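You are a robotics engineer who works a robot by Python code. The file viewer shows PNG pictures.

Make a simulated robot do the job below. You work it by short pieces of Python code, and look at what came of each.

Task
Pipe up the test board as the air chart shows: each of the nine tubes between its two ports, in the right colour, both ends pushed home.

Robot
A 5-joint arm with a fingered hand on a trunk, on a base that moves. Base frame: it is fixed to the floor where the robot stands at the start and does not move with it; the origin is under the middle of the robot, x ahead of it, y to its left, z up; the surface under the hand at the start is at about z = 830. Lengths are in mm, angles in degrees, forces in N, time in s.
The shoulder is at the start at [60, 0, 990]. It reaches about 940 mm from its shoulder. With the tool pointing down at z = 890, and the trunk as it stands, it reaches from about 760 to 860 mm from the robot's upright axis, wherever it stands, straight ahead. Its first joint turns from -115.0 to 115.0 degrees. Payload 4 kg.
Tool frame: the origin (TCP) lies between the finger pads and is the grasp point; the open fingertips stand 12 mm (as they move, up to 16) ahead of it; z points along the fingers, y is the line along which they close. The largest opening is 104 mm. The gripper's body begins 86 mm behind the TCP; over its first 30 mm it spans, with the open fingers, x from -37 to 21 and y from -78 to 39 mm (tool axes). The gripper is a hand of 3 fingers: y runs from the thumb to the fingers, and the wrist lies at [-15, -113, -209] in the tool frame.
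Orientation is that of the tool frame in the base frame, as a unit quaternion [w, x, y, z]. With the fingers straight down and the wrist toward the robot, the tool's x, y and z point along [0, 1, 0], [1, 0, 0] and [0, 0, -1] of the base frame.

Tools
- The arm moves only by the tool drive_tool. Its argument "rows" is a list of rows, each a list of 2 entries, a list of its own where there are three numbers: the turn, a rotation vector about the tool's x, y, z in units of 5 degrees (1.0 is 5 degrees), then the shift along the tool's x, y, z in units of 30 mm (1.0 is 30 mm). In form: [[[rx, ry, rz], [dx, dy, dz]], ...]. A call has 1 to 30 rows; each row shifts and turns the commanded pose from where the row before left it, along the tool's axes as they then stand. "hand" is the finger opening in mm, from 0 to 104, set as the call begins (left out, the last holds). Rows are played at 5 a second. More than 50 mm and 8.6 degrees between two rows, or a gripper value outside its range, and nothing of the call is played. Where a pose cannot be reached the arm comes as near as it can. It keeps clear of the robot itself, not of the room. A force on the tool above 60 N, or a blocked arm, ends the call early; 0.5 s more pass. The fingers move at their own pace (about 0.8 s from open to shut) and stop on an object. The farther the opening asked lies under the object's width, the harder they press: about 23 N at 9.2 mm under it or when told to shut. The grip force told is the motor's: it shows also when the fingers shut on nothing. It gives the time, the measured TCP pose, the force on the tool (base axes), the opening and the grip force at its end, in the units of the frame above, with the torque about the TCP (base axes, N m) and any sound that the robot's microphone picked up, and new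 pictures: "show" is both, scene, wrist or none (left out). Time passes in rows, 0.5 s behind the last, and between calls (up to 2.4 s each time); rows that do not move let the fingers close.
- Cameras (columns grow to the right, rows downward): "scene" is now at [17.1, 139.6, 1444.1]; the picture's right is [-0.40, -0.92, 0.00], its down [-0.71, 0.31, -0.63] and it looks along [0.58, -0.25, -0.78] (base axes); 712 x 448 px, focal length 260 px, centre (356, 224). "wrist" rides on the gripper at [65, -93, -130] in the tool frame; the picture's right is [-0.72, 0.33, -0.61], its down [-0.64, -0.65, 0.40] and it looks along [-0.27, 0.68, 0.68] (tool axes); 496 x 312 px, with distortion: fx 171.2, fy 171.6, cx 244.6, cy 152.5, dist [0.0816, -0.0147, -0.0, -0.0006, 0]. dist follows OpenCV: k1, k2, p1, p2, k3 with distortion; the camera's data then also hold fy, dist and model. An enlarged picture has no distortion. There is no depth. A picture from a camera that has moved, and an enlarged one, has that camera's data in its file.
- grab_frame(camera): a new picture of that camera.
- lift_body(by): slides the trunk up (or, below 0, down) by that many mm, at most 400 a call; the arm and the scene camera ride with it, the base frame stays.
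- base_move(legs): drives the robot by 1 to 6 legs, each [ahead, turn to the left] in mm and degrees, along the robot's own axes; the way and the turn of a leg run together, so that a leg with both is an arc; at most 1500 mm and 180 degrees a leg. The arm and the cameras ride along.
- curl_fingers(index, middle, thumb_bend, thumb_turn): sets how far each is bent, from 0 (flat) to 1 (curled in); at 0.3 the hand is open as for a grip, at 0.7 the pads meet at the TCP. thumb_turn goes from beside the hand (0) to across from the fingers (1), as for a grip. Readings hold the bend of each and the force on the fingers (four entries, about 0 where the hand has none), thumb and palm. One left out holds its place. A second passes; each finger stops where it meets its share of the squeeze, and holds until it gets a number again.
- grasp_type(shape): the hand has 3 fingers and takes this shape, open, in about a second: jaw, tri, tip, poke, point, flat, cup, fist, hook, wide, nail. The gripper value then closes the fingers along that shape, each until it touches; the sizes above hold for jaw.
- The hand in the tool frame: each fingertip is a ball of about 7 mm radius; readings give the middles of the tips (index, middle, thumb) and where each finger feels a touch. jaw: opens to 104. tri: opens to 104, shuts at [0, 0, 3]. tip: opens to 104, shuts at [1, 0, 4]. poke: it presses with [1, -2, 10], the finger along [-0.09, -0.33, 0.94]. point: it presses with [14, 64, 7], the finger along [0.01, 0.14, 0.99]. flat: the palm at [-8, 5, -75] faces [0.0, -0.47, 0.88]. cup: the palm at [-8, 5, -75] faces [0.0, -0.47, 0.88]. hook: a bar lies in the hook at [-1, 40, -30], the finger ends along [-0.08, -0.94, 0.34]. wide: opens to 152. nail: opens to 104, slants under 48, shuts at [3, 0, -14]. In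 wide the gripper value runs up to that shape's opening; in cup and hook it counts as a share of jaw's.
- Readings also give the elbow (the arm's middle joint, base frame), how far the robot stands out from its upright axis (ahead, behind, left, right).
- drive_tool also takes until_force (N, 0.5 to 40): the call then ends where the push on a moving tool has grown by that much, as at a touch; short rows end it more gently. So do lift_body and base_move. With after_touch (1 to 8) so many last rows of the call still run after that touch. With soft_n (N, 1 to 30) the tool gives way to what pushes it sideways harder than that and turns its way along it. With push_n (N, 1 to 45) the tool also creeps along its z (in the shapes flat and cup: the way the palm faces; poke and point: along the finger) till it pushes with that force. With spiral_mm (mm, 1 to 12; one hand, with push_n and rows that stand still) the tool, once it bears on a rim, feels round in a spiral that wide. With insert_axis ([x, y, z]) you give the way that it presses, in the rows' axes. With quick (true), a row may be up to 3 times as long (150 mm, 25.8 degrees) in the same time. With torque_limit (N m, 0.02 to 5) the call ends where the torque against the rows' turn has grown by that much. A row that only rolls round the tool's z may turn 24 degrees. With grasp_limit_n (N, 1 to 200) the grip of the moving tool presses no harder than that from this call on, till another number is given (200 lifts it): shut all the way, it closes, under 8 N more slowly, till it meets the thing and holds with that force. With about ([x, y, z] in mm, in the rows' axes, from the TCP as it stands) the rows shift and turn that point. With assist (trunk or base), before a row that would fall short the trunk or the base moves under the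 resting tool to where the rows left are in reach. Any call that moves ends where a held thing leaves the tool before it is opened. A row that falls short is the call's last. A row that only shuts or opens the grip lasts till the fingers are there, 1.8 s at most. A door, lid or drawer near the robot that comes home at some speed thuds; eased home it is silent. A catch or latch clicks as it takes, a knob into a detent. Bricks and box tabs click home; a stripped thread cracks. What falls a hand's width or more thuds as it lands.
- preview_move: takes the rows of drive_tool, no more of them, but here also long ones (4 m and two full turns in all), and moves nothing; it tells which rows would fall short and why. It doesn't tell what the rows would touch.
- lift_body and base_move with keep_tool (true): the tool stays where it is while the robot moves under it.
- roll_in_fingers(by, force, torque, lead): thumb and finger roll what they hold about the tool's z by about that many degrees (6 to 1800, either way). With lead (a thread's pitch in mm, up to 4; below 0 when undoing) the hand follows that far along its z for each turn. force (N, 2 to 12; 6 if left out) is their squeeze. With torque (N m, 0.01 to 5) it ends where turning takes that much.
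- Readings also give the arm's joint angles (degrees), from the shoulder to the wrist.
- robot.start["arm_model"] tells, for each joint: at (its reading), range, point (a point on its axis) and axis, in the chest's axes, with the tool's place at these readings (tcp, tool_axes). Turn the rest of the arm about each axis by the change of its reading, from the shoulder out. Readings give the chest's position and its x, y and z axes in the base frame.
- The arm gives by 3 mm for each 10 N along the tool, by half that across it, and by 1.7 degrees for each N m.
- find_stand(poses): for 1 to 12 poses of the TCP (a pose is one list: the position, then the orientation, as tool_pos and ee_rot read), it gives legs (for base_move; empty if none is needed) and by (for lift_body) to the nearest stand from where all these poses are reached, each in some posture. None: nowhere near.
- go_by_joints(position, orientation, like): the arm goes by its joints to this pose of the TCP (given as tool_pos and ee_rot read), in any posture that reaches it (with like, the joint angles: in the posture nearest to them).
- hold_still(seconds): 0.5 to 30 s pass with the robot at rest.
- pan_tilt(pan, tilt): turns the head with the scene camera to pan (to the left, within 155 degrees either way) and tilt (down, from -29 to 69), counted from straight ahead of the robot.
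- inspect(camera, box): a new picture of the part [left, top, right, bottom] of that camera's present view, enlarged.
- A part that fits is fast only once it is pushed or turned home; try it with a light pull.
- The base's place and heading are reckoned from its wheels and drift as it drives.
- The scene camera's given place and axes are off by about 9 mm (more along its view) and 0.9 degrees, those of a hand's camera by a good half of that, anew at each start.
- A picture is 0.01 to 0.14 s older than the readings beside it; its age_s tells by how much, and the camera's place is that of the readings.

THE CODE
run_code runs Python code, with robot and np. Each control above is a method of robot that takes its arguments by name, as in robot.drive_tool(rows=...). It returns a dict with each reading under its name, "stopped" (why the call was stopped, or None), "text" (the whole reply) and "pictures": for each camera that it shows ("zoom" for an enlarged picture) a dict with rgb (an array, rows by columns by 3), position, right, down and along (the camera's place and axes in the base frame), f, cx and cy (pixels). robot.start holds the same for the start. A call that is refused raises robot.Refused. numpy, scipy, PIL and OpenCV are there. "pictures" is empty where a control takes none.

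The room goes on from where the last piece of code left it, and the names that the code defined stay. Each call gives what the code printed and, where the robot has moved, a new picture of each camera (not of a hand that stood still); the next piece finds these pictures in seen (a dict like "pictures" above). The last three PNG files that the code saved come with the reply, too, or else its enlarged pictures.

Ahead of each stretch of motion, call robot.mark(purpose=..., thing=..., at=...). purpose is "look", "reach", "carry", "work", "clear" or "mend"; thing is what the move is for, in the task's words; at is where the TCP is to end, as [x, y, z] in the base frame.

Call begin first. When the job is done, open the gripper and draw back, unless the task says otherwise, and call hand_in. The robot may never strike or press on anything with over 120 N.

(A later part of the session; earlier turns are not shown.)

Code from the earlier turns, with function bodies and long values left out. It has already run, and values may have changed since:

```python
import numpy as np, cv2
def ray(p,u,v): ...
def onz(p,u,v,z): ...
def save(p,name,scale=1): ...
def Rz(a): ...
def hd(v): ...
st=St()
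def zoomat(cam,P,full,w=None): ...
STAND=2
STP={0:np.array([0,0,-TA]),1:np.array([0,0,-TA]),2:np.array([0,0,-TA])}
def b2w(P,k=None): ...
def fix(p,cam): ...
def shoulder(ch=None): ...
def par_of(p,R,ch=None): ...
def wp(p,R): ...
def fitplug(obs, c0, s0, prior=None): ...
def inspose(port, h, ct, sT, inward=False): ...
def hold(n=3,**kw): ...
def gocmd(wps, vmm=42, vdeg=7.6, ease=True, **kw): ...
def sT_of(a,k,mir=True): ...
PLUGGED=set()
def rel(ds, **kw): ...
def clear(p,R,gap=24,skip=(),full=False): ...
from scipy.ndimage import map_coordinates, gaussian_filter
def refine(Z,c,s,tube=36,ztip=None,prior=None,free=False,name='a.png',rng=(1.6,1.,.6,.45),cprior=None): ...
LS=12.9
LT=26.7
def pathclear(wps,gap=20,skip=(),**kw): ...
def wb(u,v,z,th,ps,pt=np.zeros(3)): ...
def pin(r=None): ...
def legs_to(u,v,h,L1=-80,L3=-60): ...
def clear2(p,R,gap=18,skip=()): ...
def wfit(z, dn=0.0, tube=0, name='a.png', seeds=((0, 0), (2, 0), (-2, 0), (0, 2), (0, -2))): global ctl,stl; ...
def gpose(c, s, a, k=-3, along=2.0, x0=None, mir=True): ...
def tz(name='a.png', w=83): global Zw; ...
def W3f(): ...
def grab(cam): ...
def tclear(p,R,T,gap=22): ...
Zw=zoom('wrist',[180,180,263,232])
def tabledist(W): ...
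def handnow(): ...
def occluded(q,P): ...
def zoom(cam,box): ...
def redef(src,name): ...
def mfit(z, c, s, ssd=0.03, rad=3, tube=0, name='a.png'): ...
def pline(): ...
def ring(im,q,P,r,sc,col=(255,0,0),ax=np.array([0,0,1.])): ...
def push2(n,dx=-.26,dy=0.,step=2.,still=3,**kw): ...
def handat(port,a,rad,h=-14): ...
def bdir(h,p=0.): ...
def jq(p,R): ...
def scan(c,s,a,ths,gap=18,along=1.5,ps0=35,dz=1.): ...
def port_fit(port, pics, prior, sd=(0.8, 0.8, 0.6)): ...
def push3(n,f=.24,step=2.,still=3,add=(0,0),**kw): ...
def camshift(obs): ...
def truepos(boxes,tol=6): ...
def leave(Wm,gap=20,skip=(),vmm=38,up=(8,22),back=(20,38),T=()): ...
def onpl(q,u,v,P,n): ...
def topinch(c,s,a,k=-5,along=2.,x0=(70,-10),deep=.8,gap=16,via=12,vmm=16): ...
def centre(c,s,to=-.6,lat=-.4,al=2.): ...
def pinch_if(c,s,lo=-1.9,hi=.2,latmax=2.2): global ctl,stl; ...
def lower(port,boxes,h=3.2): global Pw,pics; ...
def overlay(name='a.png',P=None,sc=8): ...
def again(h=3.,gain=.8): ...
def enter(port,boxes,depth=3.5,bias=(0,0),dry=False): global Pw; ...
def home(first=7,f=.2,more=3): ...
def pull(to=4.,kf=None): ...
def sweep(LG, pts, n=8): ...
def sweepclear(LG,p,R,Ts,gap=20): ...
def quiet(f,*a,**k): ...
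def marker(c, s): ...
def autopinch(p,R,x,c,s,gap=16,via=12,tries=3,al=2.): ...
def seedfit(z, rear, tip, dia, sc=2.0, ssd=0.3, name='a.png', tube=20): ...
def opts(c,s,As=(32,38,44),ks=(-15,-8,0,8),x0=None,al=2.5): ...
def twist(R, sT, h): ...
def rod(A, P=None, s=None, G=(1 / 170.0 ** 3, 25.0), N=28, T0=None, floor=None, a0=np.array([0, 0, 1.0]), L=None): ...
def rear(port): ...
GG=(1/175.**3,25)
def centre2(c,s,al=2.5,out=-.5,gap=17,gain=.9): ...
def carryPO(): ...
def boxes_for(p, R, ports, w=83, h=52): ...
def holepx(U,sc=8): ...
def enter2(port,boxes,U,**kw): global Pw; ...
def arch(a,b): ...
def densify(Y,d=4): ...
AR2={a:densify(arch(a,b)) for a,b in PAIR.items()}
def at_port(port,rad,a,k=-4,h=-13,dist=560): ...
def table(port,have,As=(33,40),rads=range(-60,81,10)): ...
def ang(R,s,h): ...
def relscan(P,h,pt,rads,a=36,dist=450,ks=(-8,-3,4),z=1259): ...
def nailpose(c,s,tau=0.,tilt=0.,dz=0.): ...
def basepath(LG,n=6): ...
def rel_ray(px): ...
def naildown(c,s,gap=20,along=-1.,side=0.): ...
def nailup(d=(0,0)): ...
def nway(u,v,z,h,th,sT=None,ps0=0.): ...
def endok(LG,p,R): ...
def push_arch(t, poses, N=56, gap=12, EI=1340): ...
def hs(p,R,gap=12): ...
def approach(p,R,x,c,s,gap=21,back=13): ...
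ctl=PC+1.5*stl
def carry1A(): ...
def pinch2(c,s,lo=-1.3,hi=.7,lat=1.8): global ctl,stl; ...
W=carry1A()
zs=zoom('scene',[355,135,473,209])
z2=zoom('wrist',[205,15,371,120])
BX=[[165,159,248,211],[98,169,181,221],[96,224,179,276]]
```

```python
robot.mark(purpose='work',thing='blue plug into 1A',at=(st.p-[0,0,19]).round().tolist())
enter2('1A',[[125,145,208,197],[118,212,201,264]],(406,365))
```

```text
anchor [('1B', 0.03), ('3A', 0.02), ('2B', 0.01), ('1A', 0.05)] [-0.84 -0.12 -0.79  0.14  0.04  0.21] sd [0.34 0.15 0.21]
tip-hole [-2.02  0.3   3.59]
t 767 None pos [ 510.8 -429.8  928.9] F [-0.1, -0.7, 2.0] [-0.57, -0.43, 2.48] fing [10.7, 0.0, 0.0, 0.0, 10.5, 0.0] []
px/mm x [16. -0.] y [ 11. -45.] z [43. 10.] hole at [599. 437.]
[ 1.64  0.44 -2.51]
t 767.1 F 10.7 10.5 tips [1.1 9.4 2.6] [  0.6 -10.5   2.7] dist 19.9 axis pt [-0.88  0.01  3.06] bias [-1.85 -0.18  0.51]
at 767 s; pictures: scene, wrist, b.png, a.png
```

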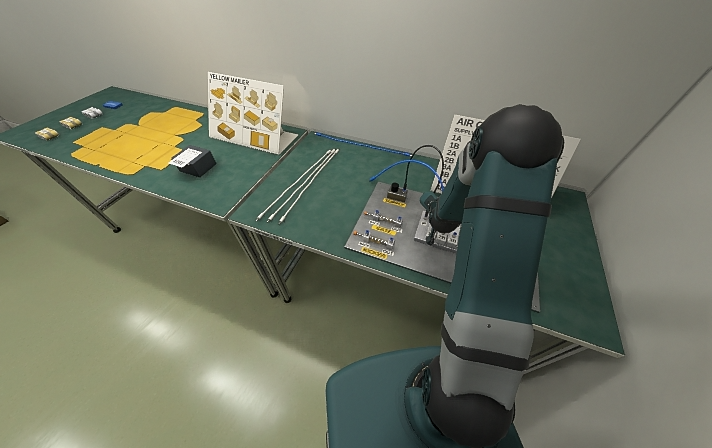

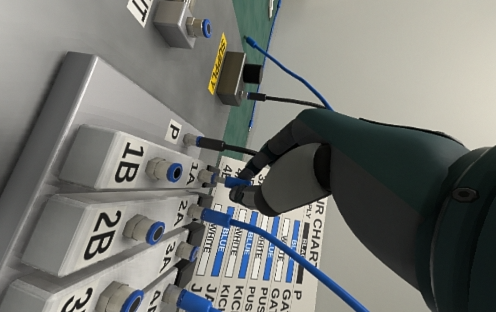

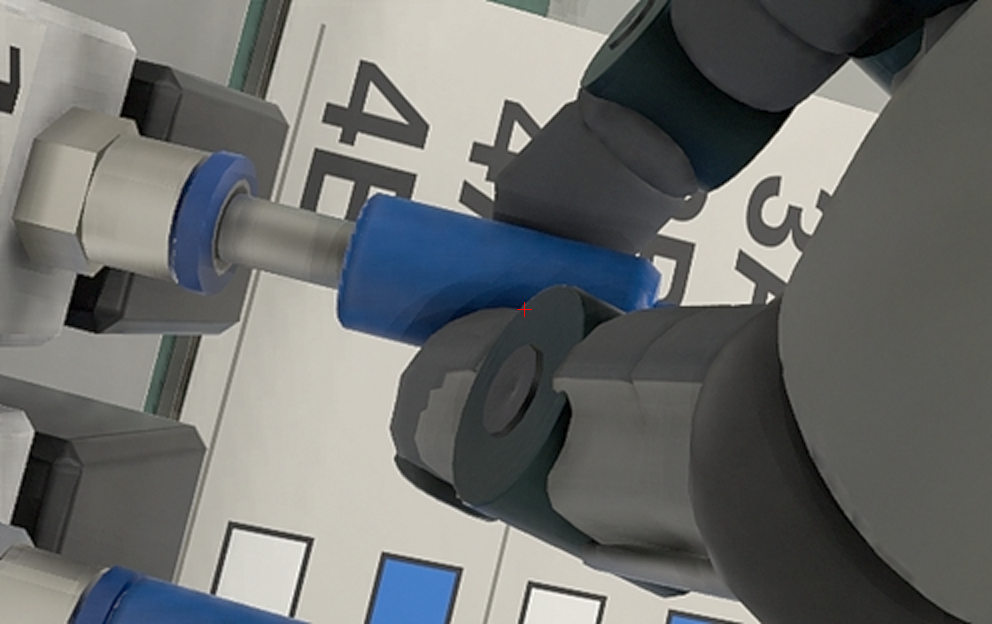

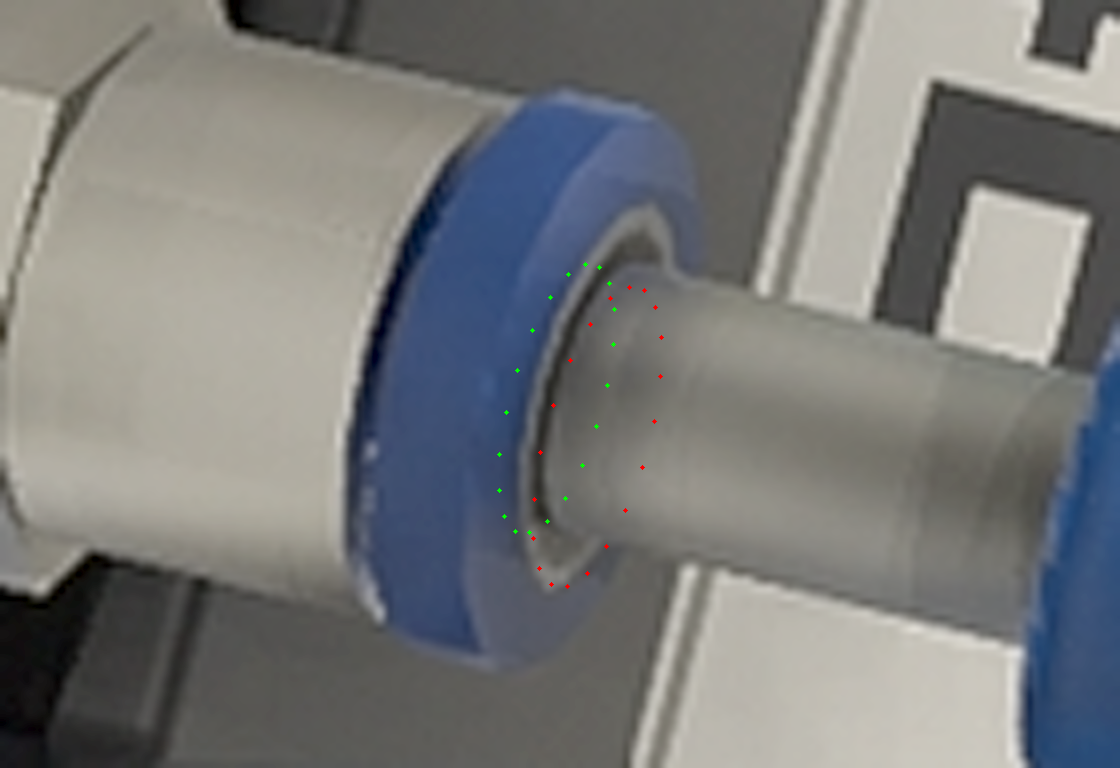

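```python
ok=home(first=7)
```

```text
t 769 None pos [ 510.  -428.8  920.9] F [0.0, 0.4, 17.5] [-0.72, 0.94, 17.76] fing [21.4, 0.1, 0.0, 0.0, 21.2, 0.1] []
t 770 None pos [ 509.7 -428.   918.4] F [-3.0, 0.3, 23.2] [-1.83, 0.19, 23.29] fing [20.9, 0.0, 0.0, 0.1, 22.7, 0.0] []
t 770.5 F 20.9 22.7 tips [0.2 9.9 3.9] [-6.2 -8.6  1.1] dist 19.8 axis pt [-2.79  0.6   4.55] bias [ 0.22 -0.1   2.2 ]
NO SNAP
at 771 s; pictures: scene, wrist, b.png
```

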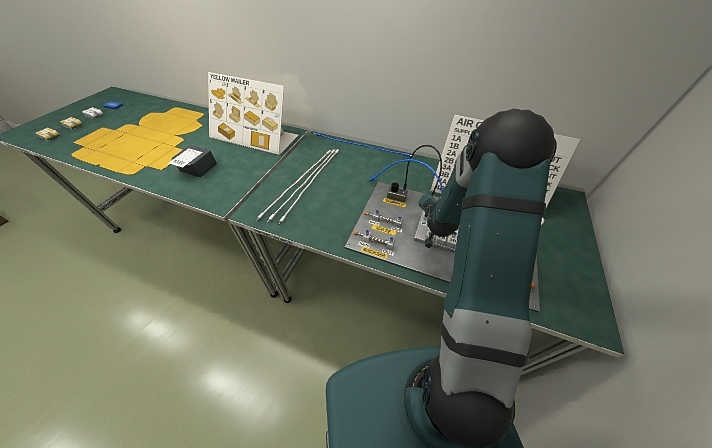

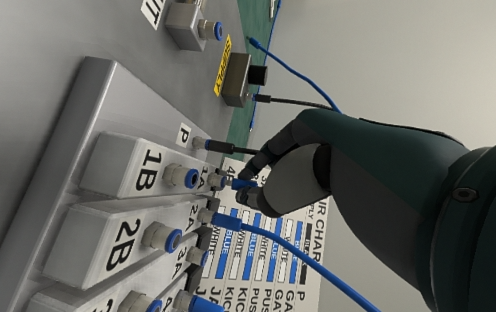

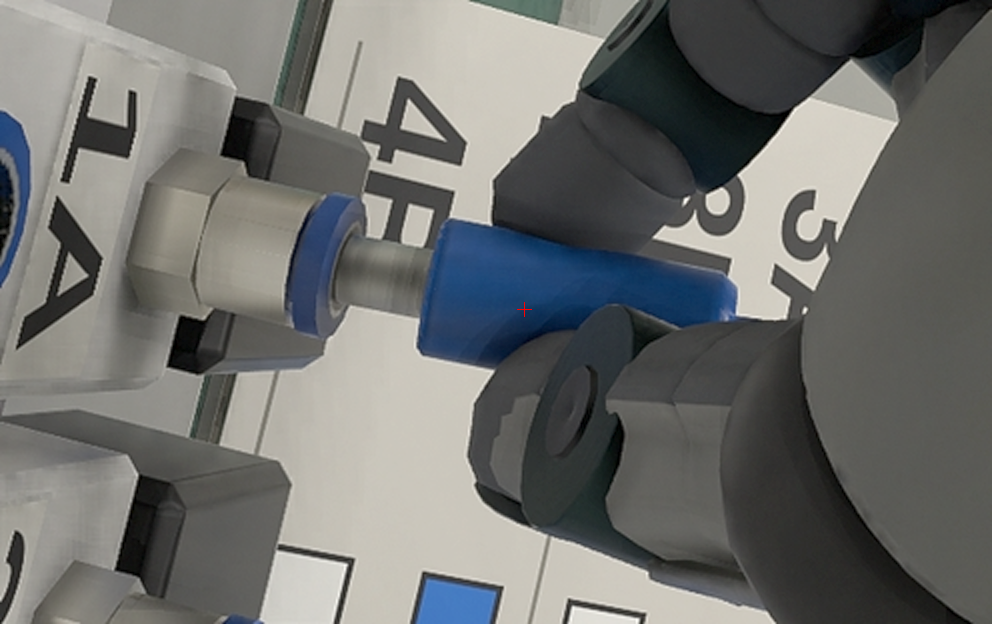

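```python
uy=st.R[:,1]*[1,1,0];uy/=np.linalg.norm(uy);print(uy)
r=rel([-uy*.7]*3+[[0,0,0]]*3);tz('b.png');pin();print('side force to index',np.array(r['mean force'])@uy)
```

```text
[0.63 0.78 0.  ]
t 772 None pos [ 508.7 -428.7  917.7] F [-0.8, 1.3, 22.7] [-0.28, 0.85, 22.36] fing [21.8, 0.0, 0.1, 0.0, 21.6, 0.0] []
t 771.8 F 21.8 21.6 tips [0.2 9.9 3.9] [-7.2 -7.8  0.6] dist 19.5 axis pt [-1.11  1.03  3.05] bias [ 2.99 -0.35  1.01]
side force to index 0.4870987863519294
at 772 s; pictures: scene, wrist, b.png
```

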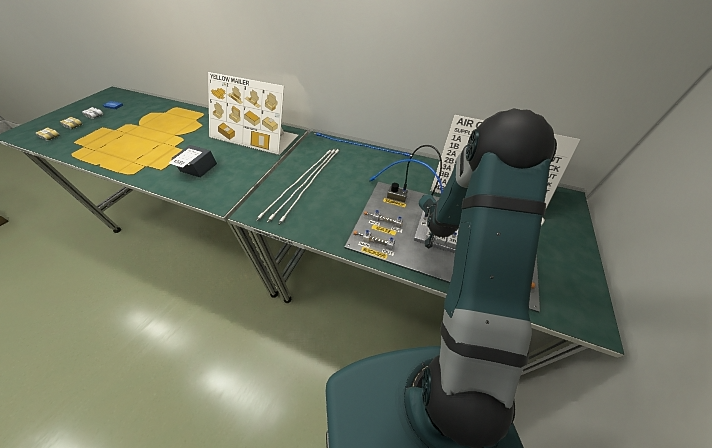

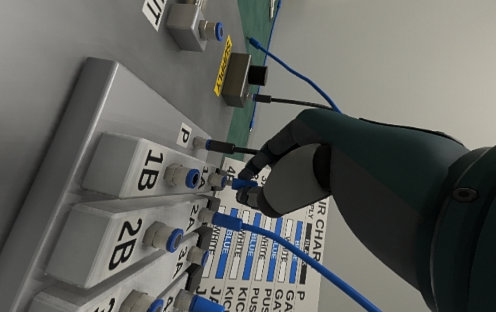

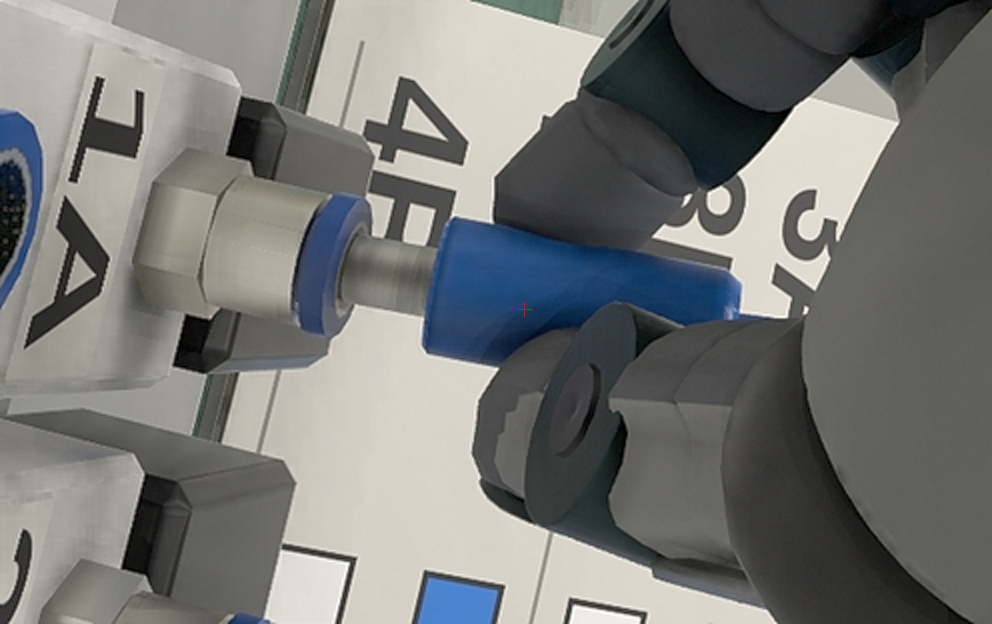

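```python
for i in range(2):
    r=rel([-uy*1.]*3+[[0,0,0]]*3);pin();F=np.array(r['mean force']);print('side force to index',F@uy)
    if F[2]<18.5 or F@uy>4.5: break
tz('b.png')
```

```text
t 773 None pos [ 507.7 -429.2  917.2] F [1.7, 4.0, 20.4] [0.94, 3.96, 19.87] fing [23.5, 0.0, 0.0, 0.1, 19.6, 0.0] []
t 773.1 F 23.5 19.6 tips [ 1.  11.3  4.3] [-6.  -7.9  0.9] dist 20.7 axis pt [-2.42  2.44  1.53] bias [-0.03  0.17 -1.24]
side force to index 3.675443458889326
t 774 None pos [ 505.5 -432.5  912.8] F [2.2, 4.9, 12.0] [2.16, 5.89, 12.79] fing [25.8, 0.0, 0.0, 0.1, 18.0, 0.0] ['heard: snap']
t 774.4 F 25.8 18.0 tips [ 1.1 12.2  4.6] [-3.4 -8.   1.9] dist 20.9 axis pt [-2.26  2.36  1.71] bias [-1.13 -0.18 -1.69]
side force to index 5.94406043846174
at 774 s; pictures: scene, wrist, b.png
```

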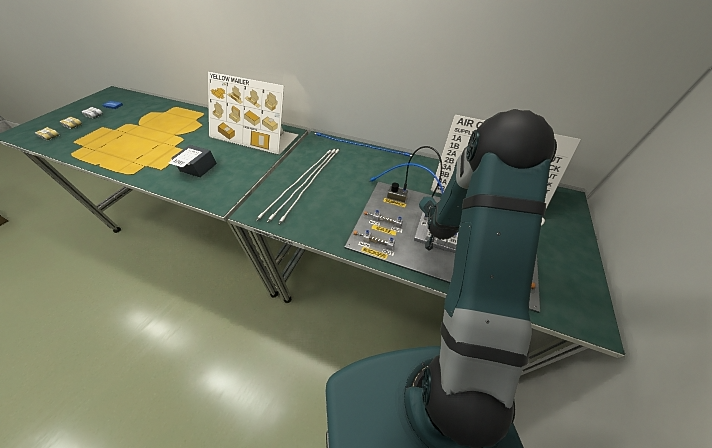

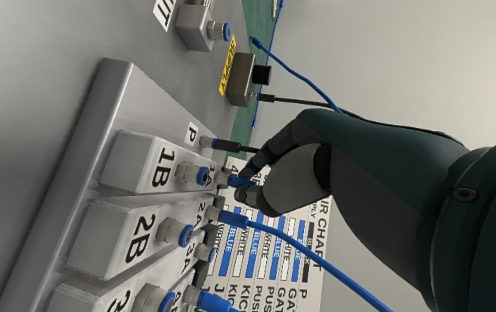

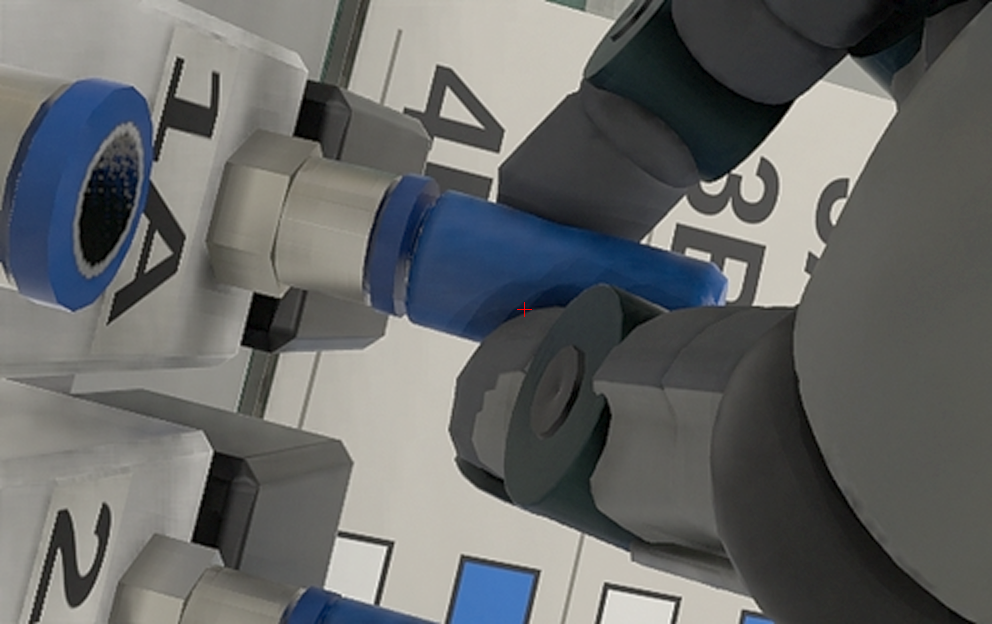

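```python
r=rel([uy*1.+[0,0,-.8]]*3+[[0,0,0]]*3);pin();tz('b.png')
```

```text
t 776 None pos [ 506.1 -431.6  913. ] F [0.7, 3.8, 15.4] [0.39, 3.52, 15.4] fing [23.8, 0.0, 0.0, 0.0, 19.3, 0.1] []
t 775.7 F 23.8 19.3 tips [ 1.1 12.2  4.6] [-4.4 -7.6  0.6] dist 20.9 axis pt [-2.6   2.64  2.78] bias [-1.11  0.19  0.17]
at 776 s; pictures: scene, wrist, b.png
```

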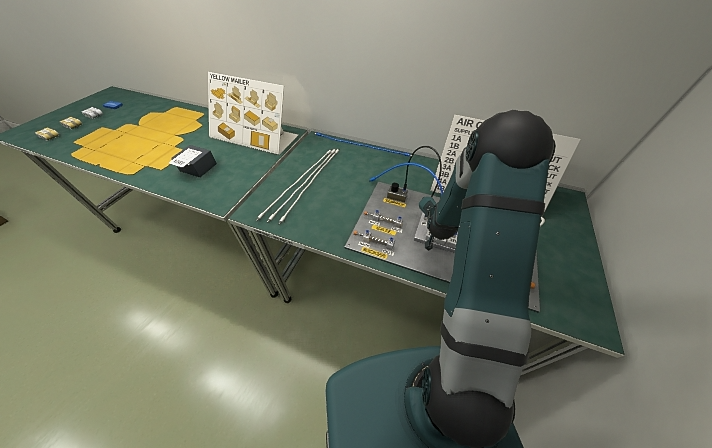

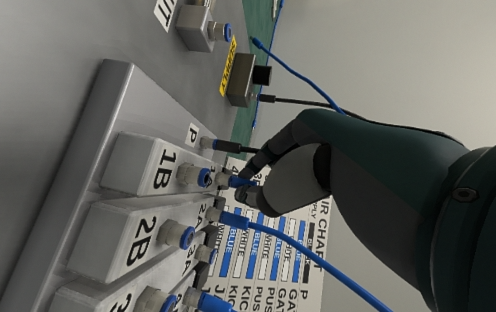

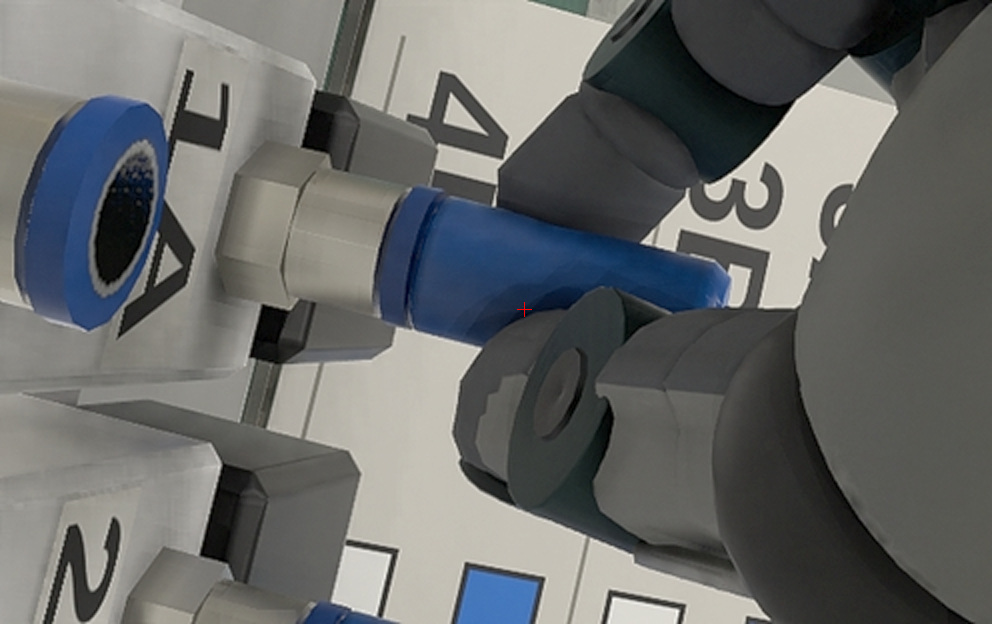

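```python
r=rel([uy*.7+[0,0,2.4]]*5+[[0,0,0]]*3);tz('b.png');PLUGGED.add('1A')
zs=zoom('scene',[335,140,453,214]);save(zs,'a.png',1.5);z2=zoom('wrist',[220,20,303,72]);save(z2,'c.png',2)
```

```text
t 777 None pos [ 505.9 -430.4  915.9] F [-2.8, -1.0, -5.3] [-2.89, -0.21, -5.49] fing [21.9, 0.0, 0.0, 0.1, 21.1, 0.0] []
at 777 s; pictures: scene, wrist, b.png, a.png, c.png
```

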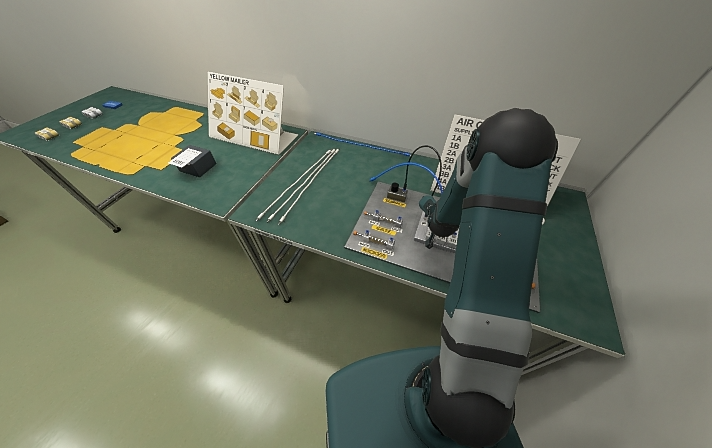

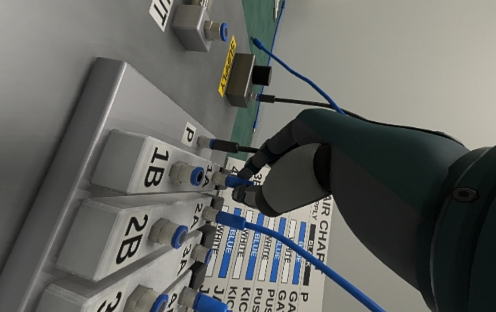

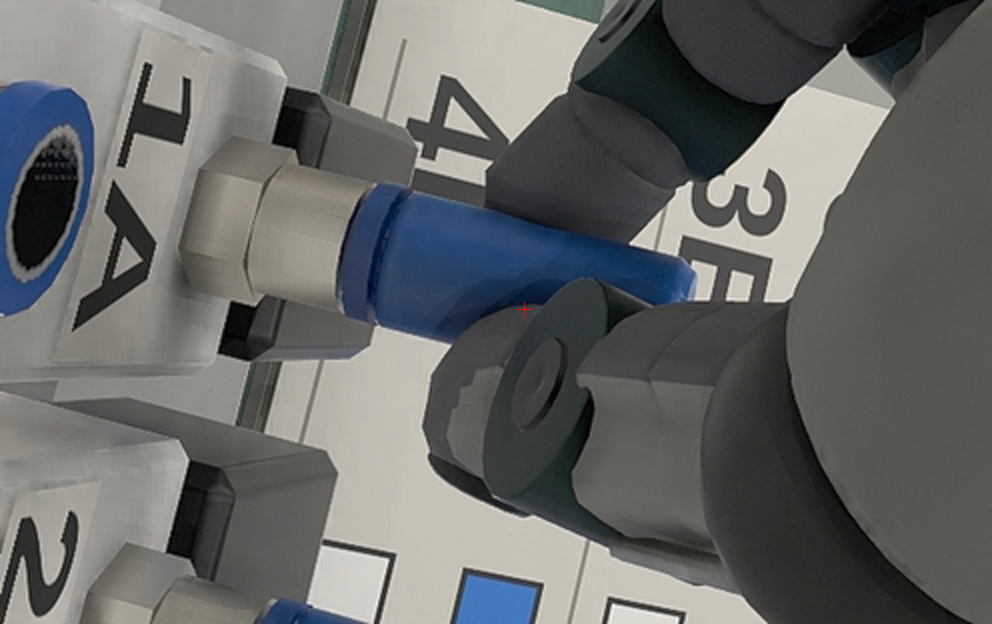

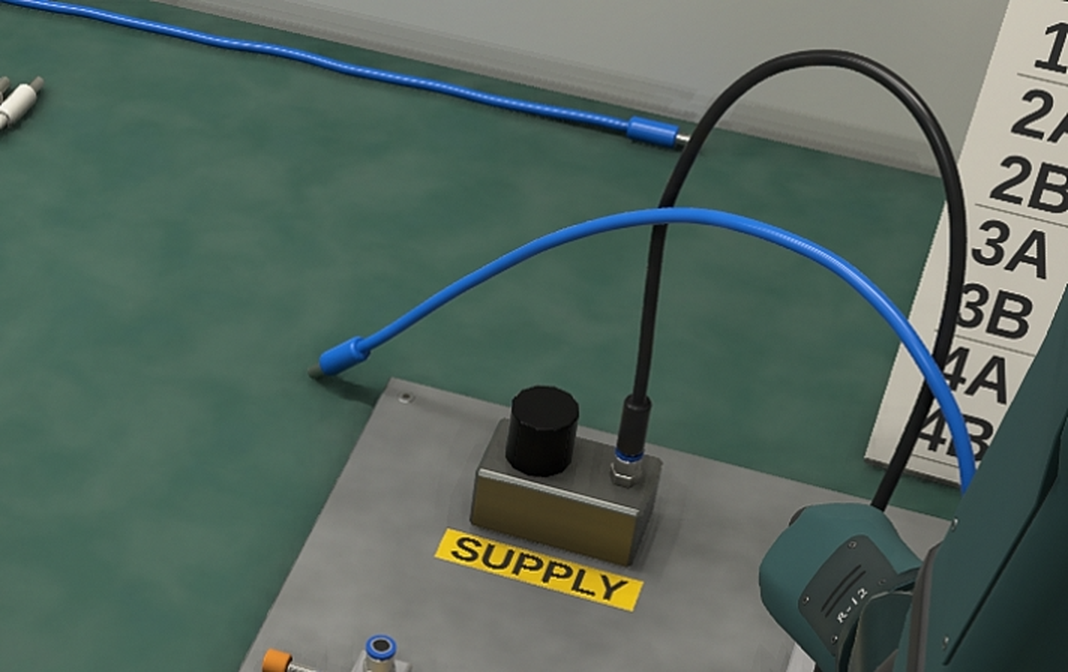

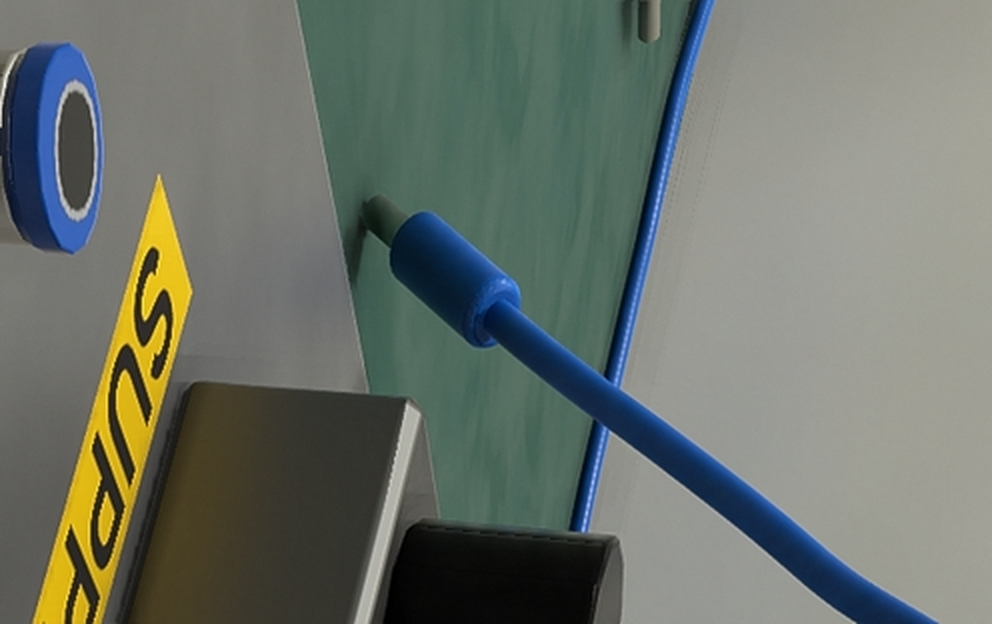

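```python
def tailfit(zs,zw,rs,ts,rw,tw,ztip=None,ssc=1.5):
    A=onz(fix(zs,'scene'),ts[0]/ssc,ts[1]/ssc,835.)
    obs=[(zs,'scene',-LS,rs[0]/ssc,rs[1]/ssc,1),(zs,'scene',LT,ts[0]/ssc,ts[1]/ssc,1),(zw,'wrist',-LS,rw[0]/2,rw[1]/2,1),(zw,'wrist',LT,tw[0]/2,tw[1]/2,1)]
    c,s=fitplug(obs,A+[0,0,15],np.array([0,.7,-.7]));c,s,_=refine({'scene':zs,'wrist':zw},c,s,tube=15,ztip=ztip,name='d.png');print(b2w(c),'hd %.0f pitch %.0f'%(hd(s)+STP[STAND][2],np.degrees(np.arcsin(s[2]))),'rad %.0f'%(hd(c-shoulder())+STP[STAND][2]),'dist %.0f'%np.linalg.norm((c-shoulder())[:2]));return c,s
c1,s1=tailfit(zs,z2,(362,348),(310,374),(495,313),(372,212))
opts(c1,s1,As=(33,38,44),ks=(-10,-4,2))
```

```text
fit cost 2.2
cost 24 n [47, 64] c [ 665.68 -150.45  852.28] hd 73 pitch -47 sd [0.12 0.13 0.13] [0.3 0.3] 
[ 666.23 -140.48  852.28] hd 76 pitch -47 rad 27 dist 815
33 -10 [10. -1.] (True, [4, 77, 65, -42, -1]) (1.9, 4.1, [-15.0, -90.0, -178.0])
33 -4 [17. -2.] (True, [4, 75, 65, -33, -2]) (3.1, 9.1, [0.0, -21.0, -13.0])
33 2 [23. -3.] (True, [4, 73, 62, -22, -3]) (4.5, 11.7, [0.0, -21.0, -13.0])
38 -10 [ 6. -8.] (True, [4, 78, 65, -47, -8]) (1.6, -7.8, [-15.0, -90.0, -178.0])
38 -4 [ 12. -10.] (True, [3, 76, 65, -39, -10]) (2.6, 7.2, [0.0, -21.0, -13.0])
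38 2 [ 19. -11.] (True, [3, 74, 64, -29, -11]) (3.9, 9.5, [0.0, -21.0, -13.0])
44 -10 [  2. -15.] (True, [3, 80, 64, -53, -15]) (1.6, -23.0, [-15.0, -90.0, -178.0])
44 -4 [  7. -18.] (True, [3, 78, 65, -46, -18]) (2.5, -14.3, [68.0, -100.0, -137.0])
44 2 [ 13. -20.] (True, [3, 76, 65, -38, -20]) (3.7, -3.2, [68.0, -100.0, -137.0])
at 777 s; pictures: d.png
```

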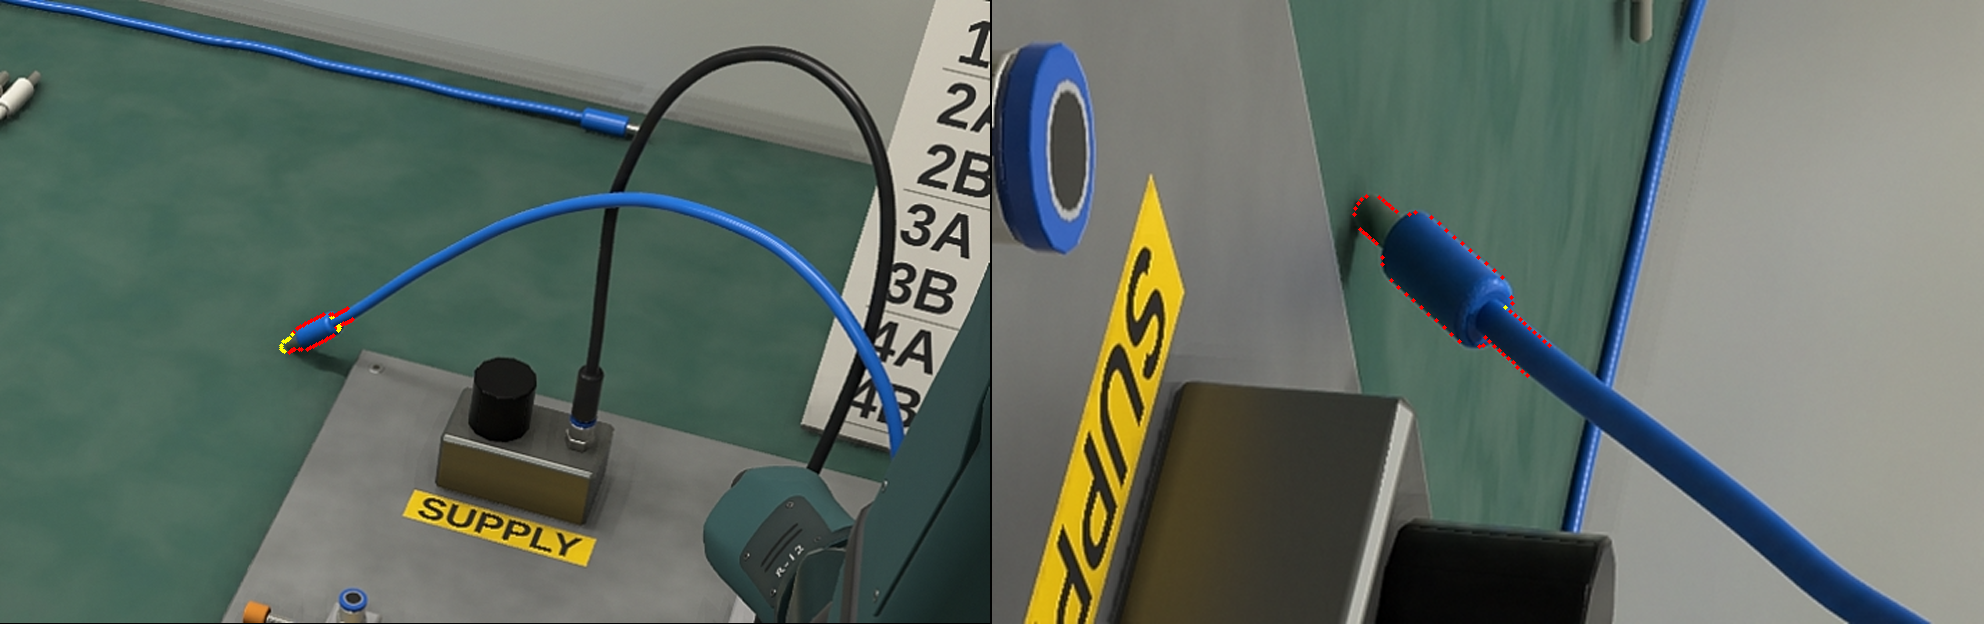

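```python
def prepose(c,s,a,k,x0,back=30,al=2.5,up=6):
    (p,R,x),=gpose(c,s,a,k,al,x0=x0);n_=np.cross(R[:,1],s);n_/=np.linalg.norm(n_);n_*=np.sign(n_@R[:,2]);return p,R,x,p-n_*back-s*4+[0,0,up]
p,R,x,pp=prepose(c1,s1,34,-1,(20,-3));print(x,b2w(p),b2w(pp),clear2(p,R,20))
Yt,_,_=rod(rear('1A'),b2w(c1),s=Rz(STP[STAND][2])@s1,G=GG);Tt=densify(Yt)
Wm=[wb(490,-330,975,26,-40),wb(570,-190,935,22,-15),np.r_[pp,x]]
robot.mark(purpose='reach',thing='blue tube 1A–GATE OUT, free plug',at=p.round().tolist())
th,ps=par_of(st.p,st.R);W0=[np.r_[st.p-st.R[:,2]*b+[0,0,u_],th,ps] for b,u_ in zip((20,38),(8,22))];st.cmd=None;P=pathclear(W0+Wm,22,skip=('1A',),vmm=38)
print([tclear(a,b,Tt,22)[0] for a,b in P]);print([tclear(a,b,AR2['P'],22)[0] for a,b in P]);print(b2w(W0[1][:3]))
```

```text
[19.06 -4.29] [ 664.79 -143.09  857.45] [ 643.87 -127.24  878.53] (2.5, 8.6, [0.0, -23.0, -13.0])
n 13 all ok True qmin [  2.  30.   0.  70.   0. -41. -60.] qmax [ 19.  69.   0. 127.   0. -30.  -4.]
[20.0, 47.0, 61.2, 67.4, 76.0, 70.0, 75.4, 68.4, 54.8, 56.6, 38.7, 30.7, 23.0]
[11, 24, 44, 67, 91, 94, 87, 74, 62, 50, 39, 32, 25]
[-7, -2, 22, 40, 71, 89, 82, 86, 92, 96, 86, 77, 74]
[ 498.74 -413.29  962.91]
at 777 s; pictures: none, as the robot has not moved
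```

```python
r=leave(Wm,gap=22,skip=('1A',));hold(1)
g=grab('wrist');zw=zoomat('wrist',c1,fix(g,'wrist'));c2,s2=mfit(zw,c1,s1,ssd=.05,rad=4.5);print(b2w(c2),hd(s2)+STP[STAND][2],np.degrees(np.arcsin(s2[2])))
```

```text
n 13 all ok True qmin [  2.  30.   0.  70.   0. -41. -60.] qmax [ 19.  69.   0. 127.   0. -30.  -4.]
[20.0, 47.0, 61.2, 67.4, 76.0, 70.0, 75.4, 68.4, 54.8, 56.6, 38.7, 30.7, 23.0]
t 778 None pos [ 506.5 -430.8  914.9] F [-3.4, -2.6, -1.4] None fing [0.0, 0.1, 0.1, 0.0, 0.0, 0.0] []
t 782 stop None pos [ 645.5 -136.   879.5] err [ 1.39 -0.04  0.97] rot err 0.2 F [0.6, -0.2, -0.2] gap 22.4 grip 0.0
t 782 None gap 22.4 grip 0.0 [0.0, 0.0, 0.1, 0.1, 0.1, 0.1] [[0.1, 17.1, 4.4], [-8.8, -3.9, -47.1], [0.1, -18.7, 2.6]] None [0.29, -0.5, 0.5]
cost 5 n [12] c [ 668.57 -149.5   848.66] hd 73 pitch -44 sd [5.88 0.32 3.04] [2.8 0.8] 
score 17
outward 35.5 along 13.8 toward index -3.5 skew 5 a,k [35.  3.]
[ 669.06 -139.37  848.66] 76.22964851009219 -43.62289996079493
at 782 s; pictures: scene, wrist, a.png
```

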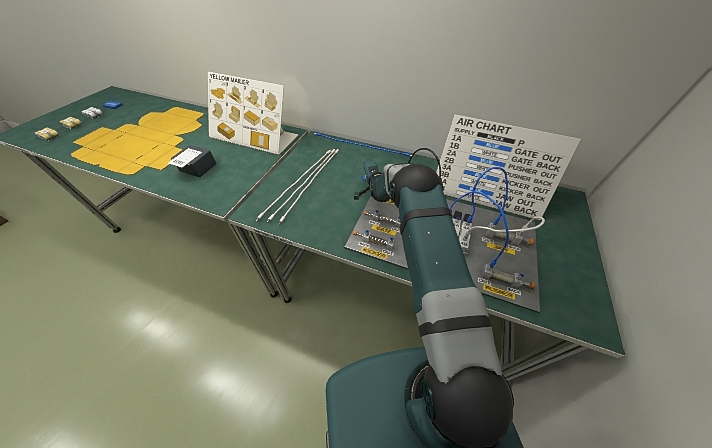

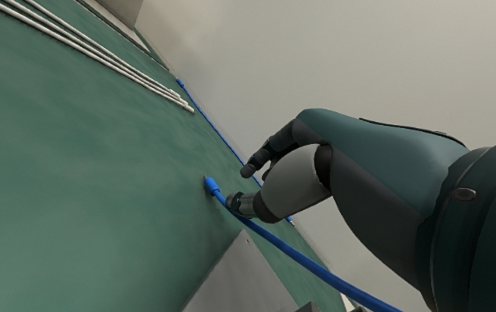

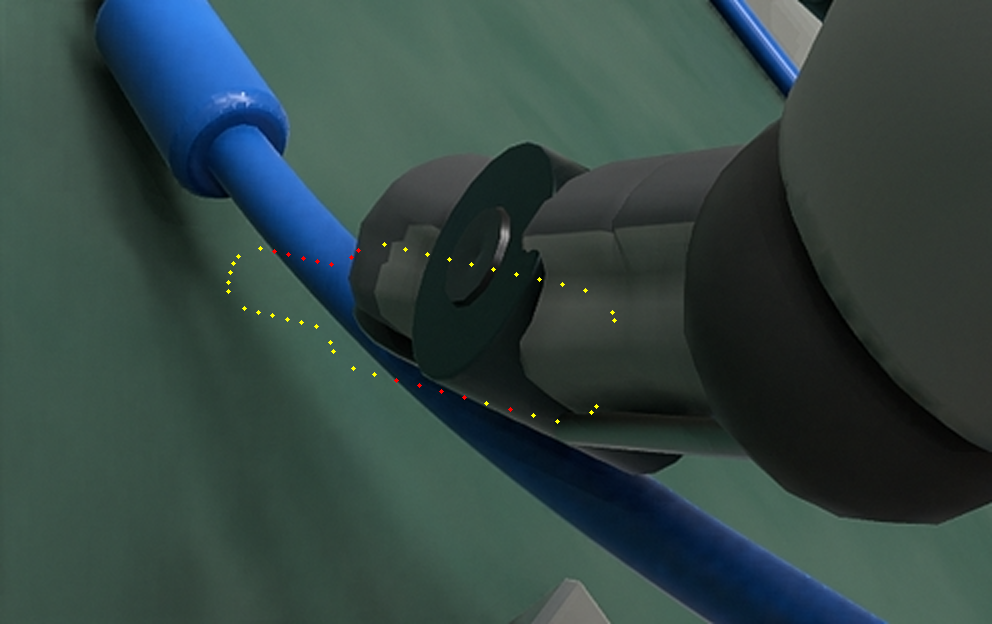

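```python
zs=zoom('scene',[320,150,438,224]);save(zs,'a.png',1.5);z2=zoom('wrist',[175,160,258,212]);save(z2,'c.png',2)
z3=zoom('wrist',[200,150,450,312]);save(z3,'b.png',2)
```

```text
at 782 s; pictures: a.png, c.png, b.png
```

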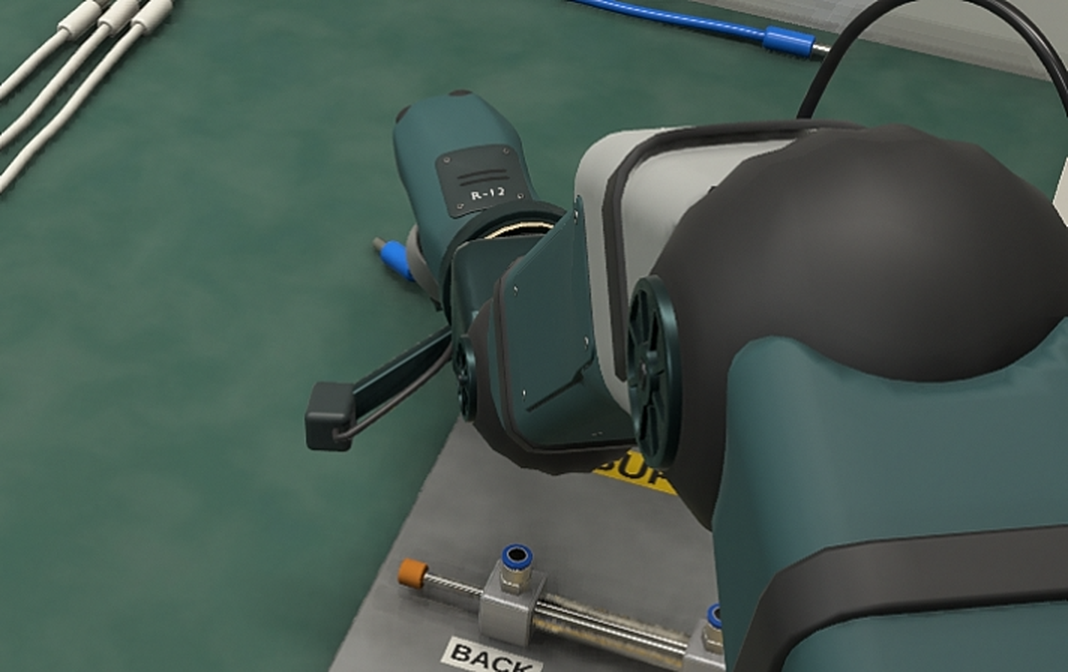

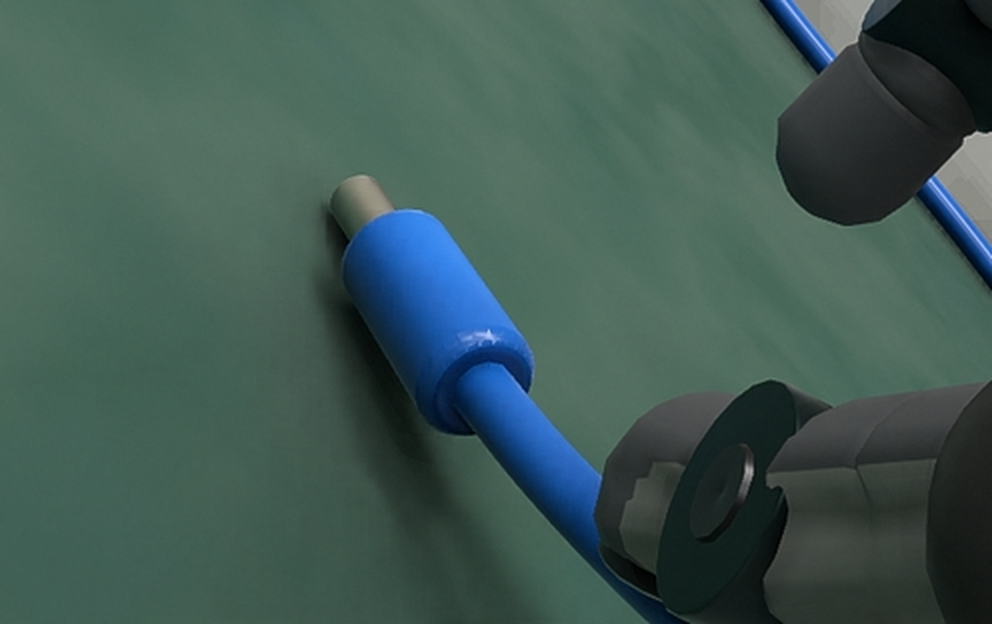

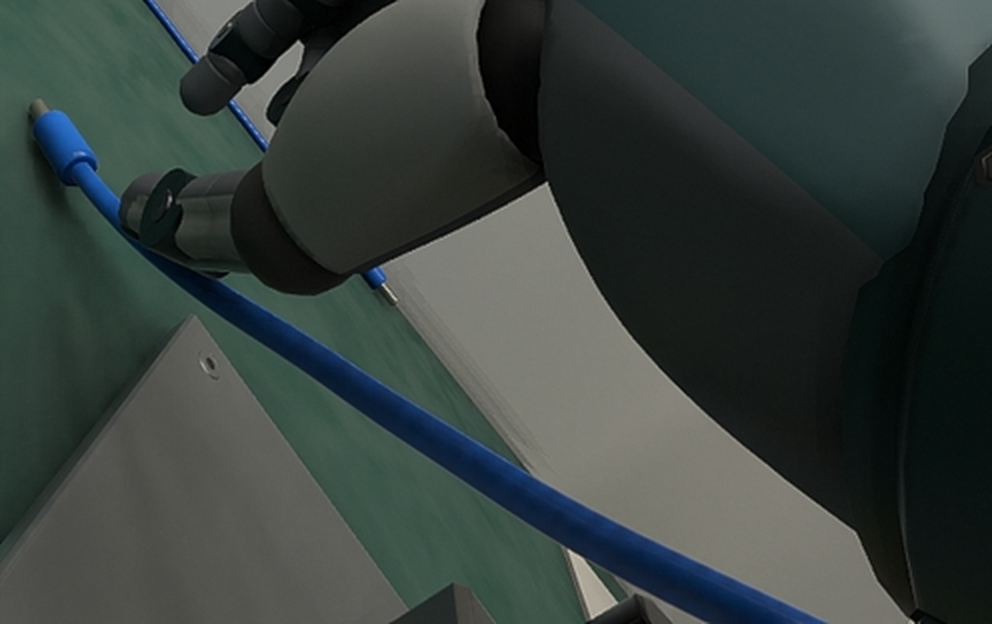

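```python
c1,s1=seedfit(z2,(482,385),(352,198),122,tube=10);print('tip z',(c1+LT*s1)[2])
q3=fix(z3,'wrist')
def tubepts(z,L,sc=2.):
    q=fix(z,'wrist');o=[]
    for u,v,w in L:
        a,d=ray(q,u/sc,v/sc);o.append(a+d*(q['f']*6.0/(w/sc))/(d@q['along']))
    return np.array(o)
def width_at(z,u,v,dirdeg,sc=2.,R=45):
    im=z['rgb'].astype(float);n=np.array([-np.sin(np.radians(dirdeg)),np.cos(np.radians(dirdeg))]);t=np.linspace(-R,R,361);X=(np.array([u,v])+t[:,None]*n)/sc
    b=map_coordinates(im[...,2],X.T[::-1],order=1);r_=map_coordinates(im[...,0],X.T[::-1],order=1);m=(b-r_)/(b+r_+1);k=m>.3;i=np.where(k)[0];return (np.array([u,v])+t[i].mean()*n).tolist()+[t[i[-1]]-t[i[0]]]
L=[width_at(z3,*a) for a in [(105,200,50),(250,320,37),(400,420,33),(550,515,30),(700,590,25)]];print(np.round(L))
Tn=tubepts(z3,L);print(np.round([b2w(t) for t in Tn]));print(np.round((Tn-st.p)@st.R))
print(tclear(st.p,st.R,densify(np.array([b2w(t) for t in Tn]),2),22))
```

```text
cost 11 n [65] c [ 669.05 -113.38  840.68] hd 47 pitch -16 sd [0.86 0.17 0.4 ] [0.5 0.2] 
score 112 board [ 667.48 -103.28  840.68] hd 50 pitch -16
outward 10.8 along 39.8 toward index 7.5 skew 40 a,k [27. 38.]
tip z 833.4801735870036
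[[105. 200.  24.]
 [252. 318.  30.]
 [402. 417.  36.]
 [552. 512.  41.]
 [700. 590.  47.]]
[[ 641. -125.  854.]
 [ 620. -165.  874.]
 [ 602. -188.  892.]
 [ 594. -207.  904.]
 [ 583. -217.  915.]]
[[  5. -17.  20.]
 [-20. -38. -17.]
 [-33. -51. -47.]
 [-46. -58. -64.]
 [-51. -64. -81.]]
(-5, [0.0, -22.0, 10.0])
at 782 s; pictures: a.png
```

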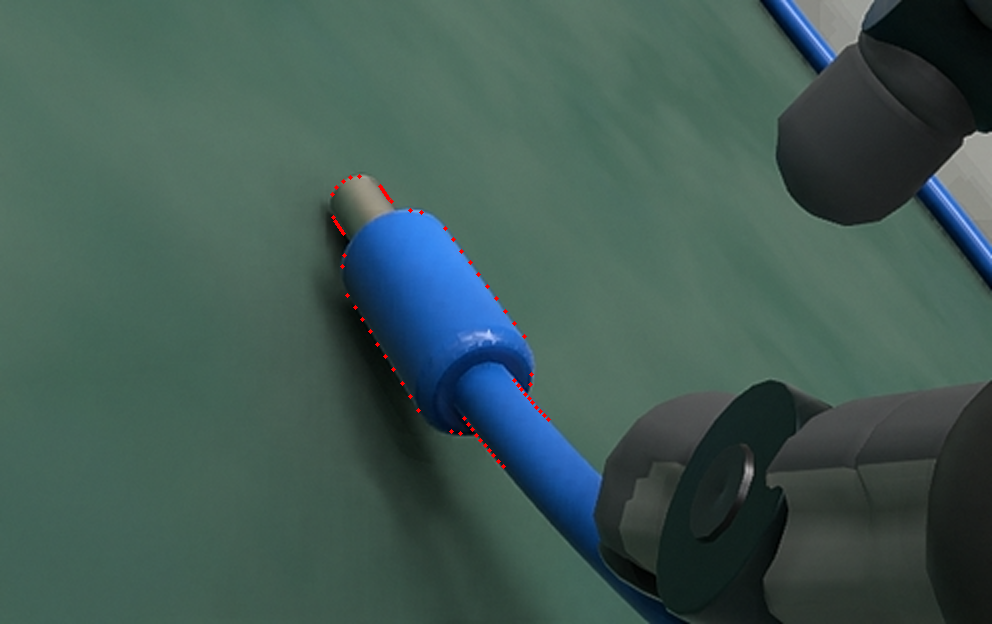

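```python
W=[wb(632,-105,905,22,-4),wb(560,-70,955,30,0),wb(400,-110,990,42,5),wb(275,-160,995,45,8)];st.cmd=None;P=pathclear(W,22)
robot.mark(purpose='mend',thing='blue tube 1A–GATE OUT, free plug',at=W[-1][:3].round().tolist())
gocmd(W,vmm=40);LG=legs_to(-45,-105,0,120,130);print(np.round(LG,1));basepath(LG)
zs=zoom('scene',[335,140,453,214]);save(zs,'a.png',1.5)
```

```text
n 12 all ok True qmin [-14.  15.   0.  70.   0. -26.  -4.] qmax [  1.  67.   0. 133.   0.  -8.   8.]
[40.6, 67.6, 89.7, 106.9, 119.8, 122.3, 127.4, 119.0, 118.9, 128.2, 136.1, 140.6]
t 785 stop None pos [ 272.9 -149.6  992.1] err [-1.07 -1.89 -2.9 ] rot err 0.3 F [-0.5, -0.2, 0.1] gap 22.4 grip 0.0
[[ 120.    71.9]
 [ 254.2    0. ]
 [ 130.  -102.1]]
chest front u 168 legs [64, 144, 150] end (array([ -44.65, -104.49]), np.float64(-1.4210854715202004e-14))
at 785 s; pictures: scene, wrist, a.png
```

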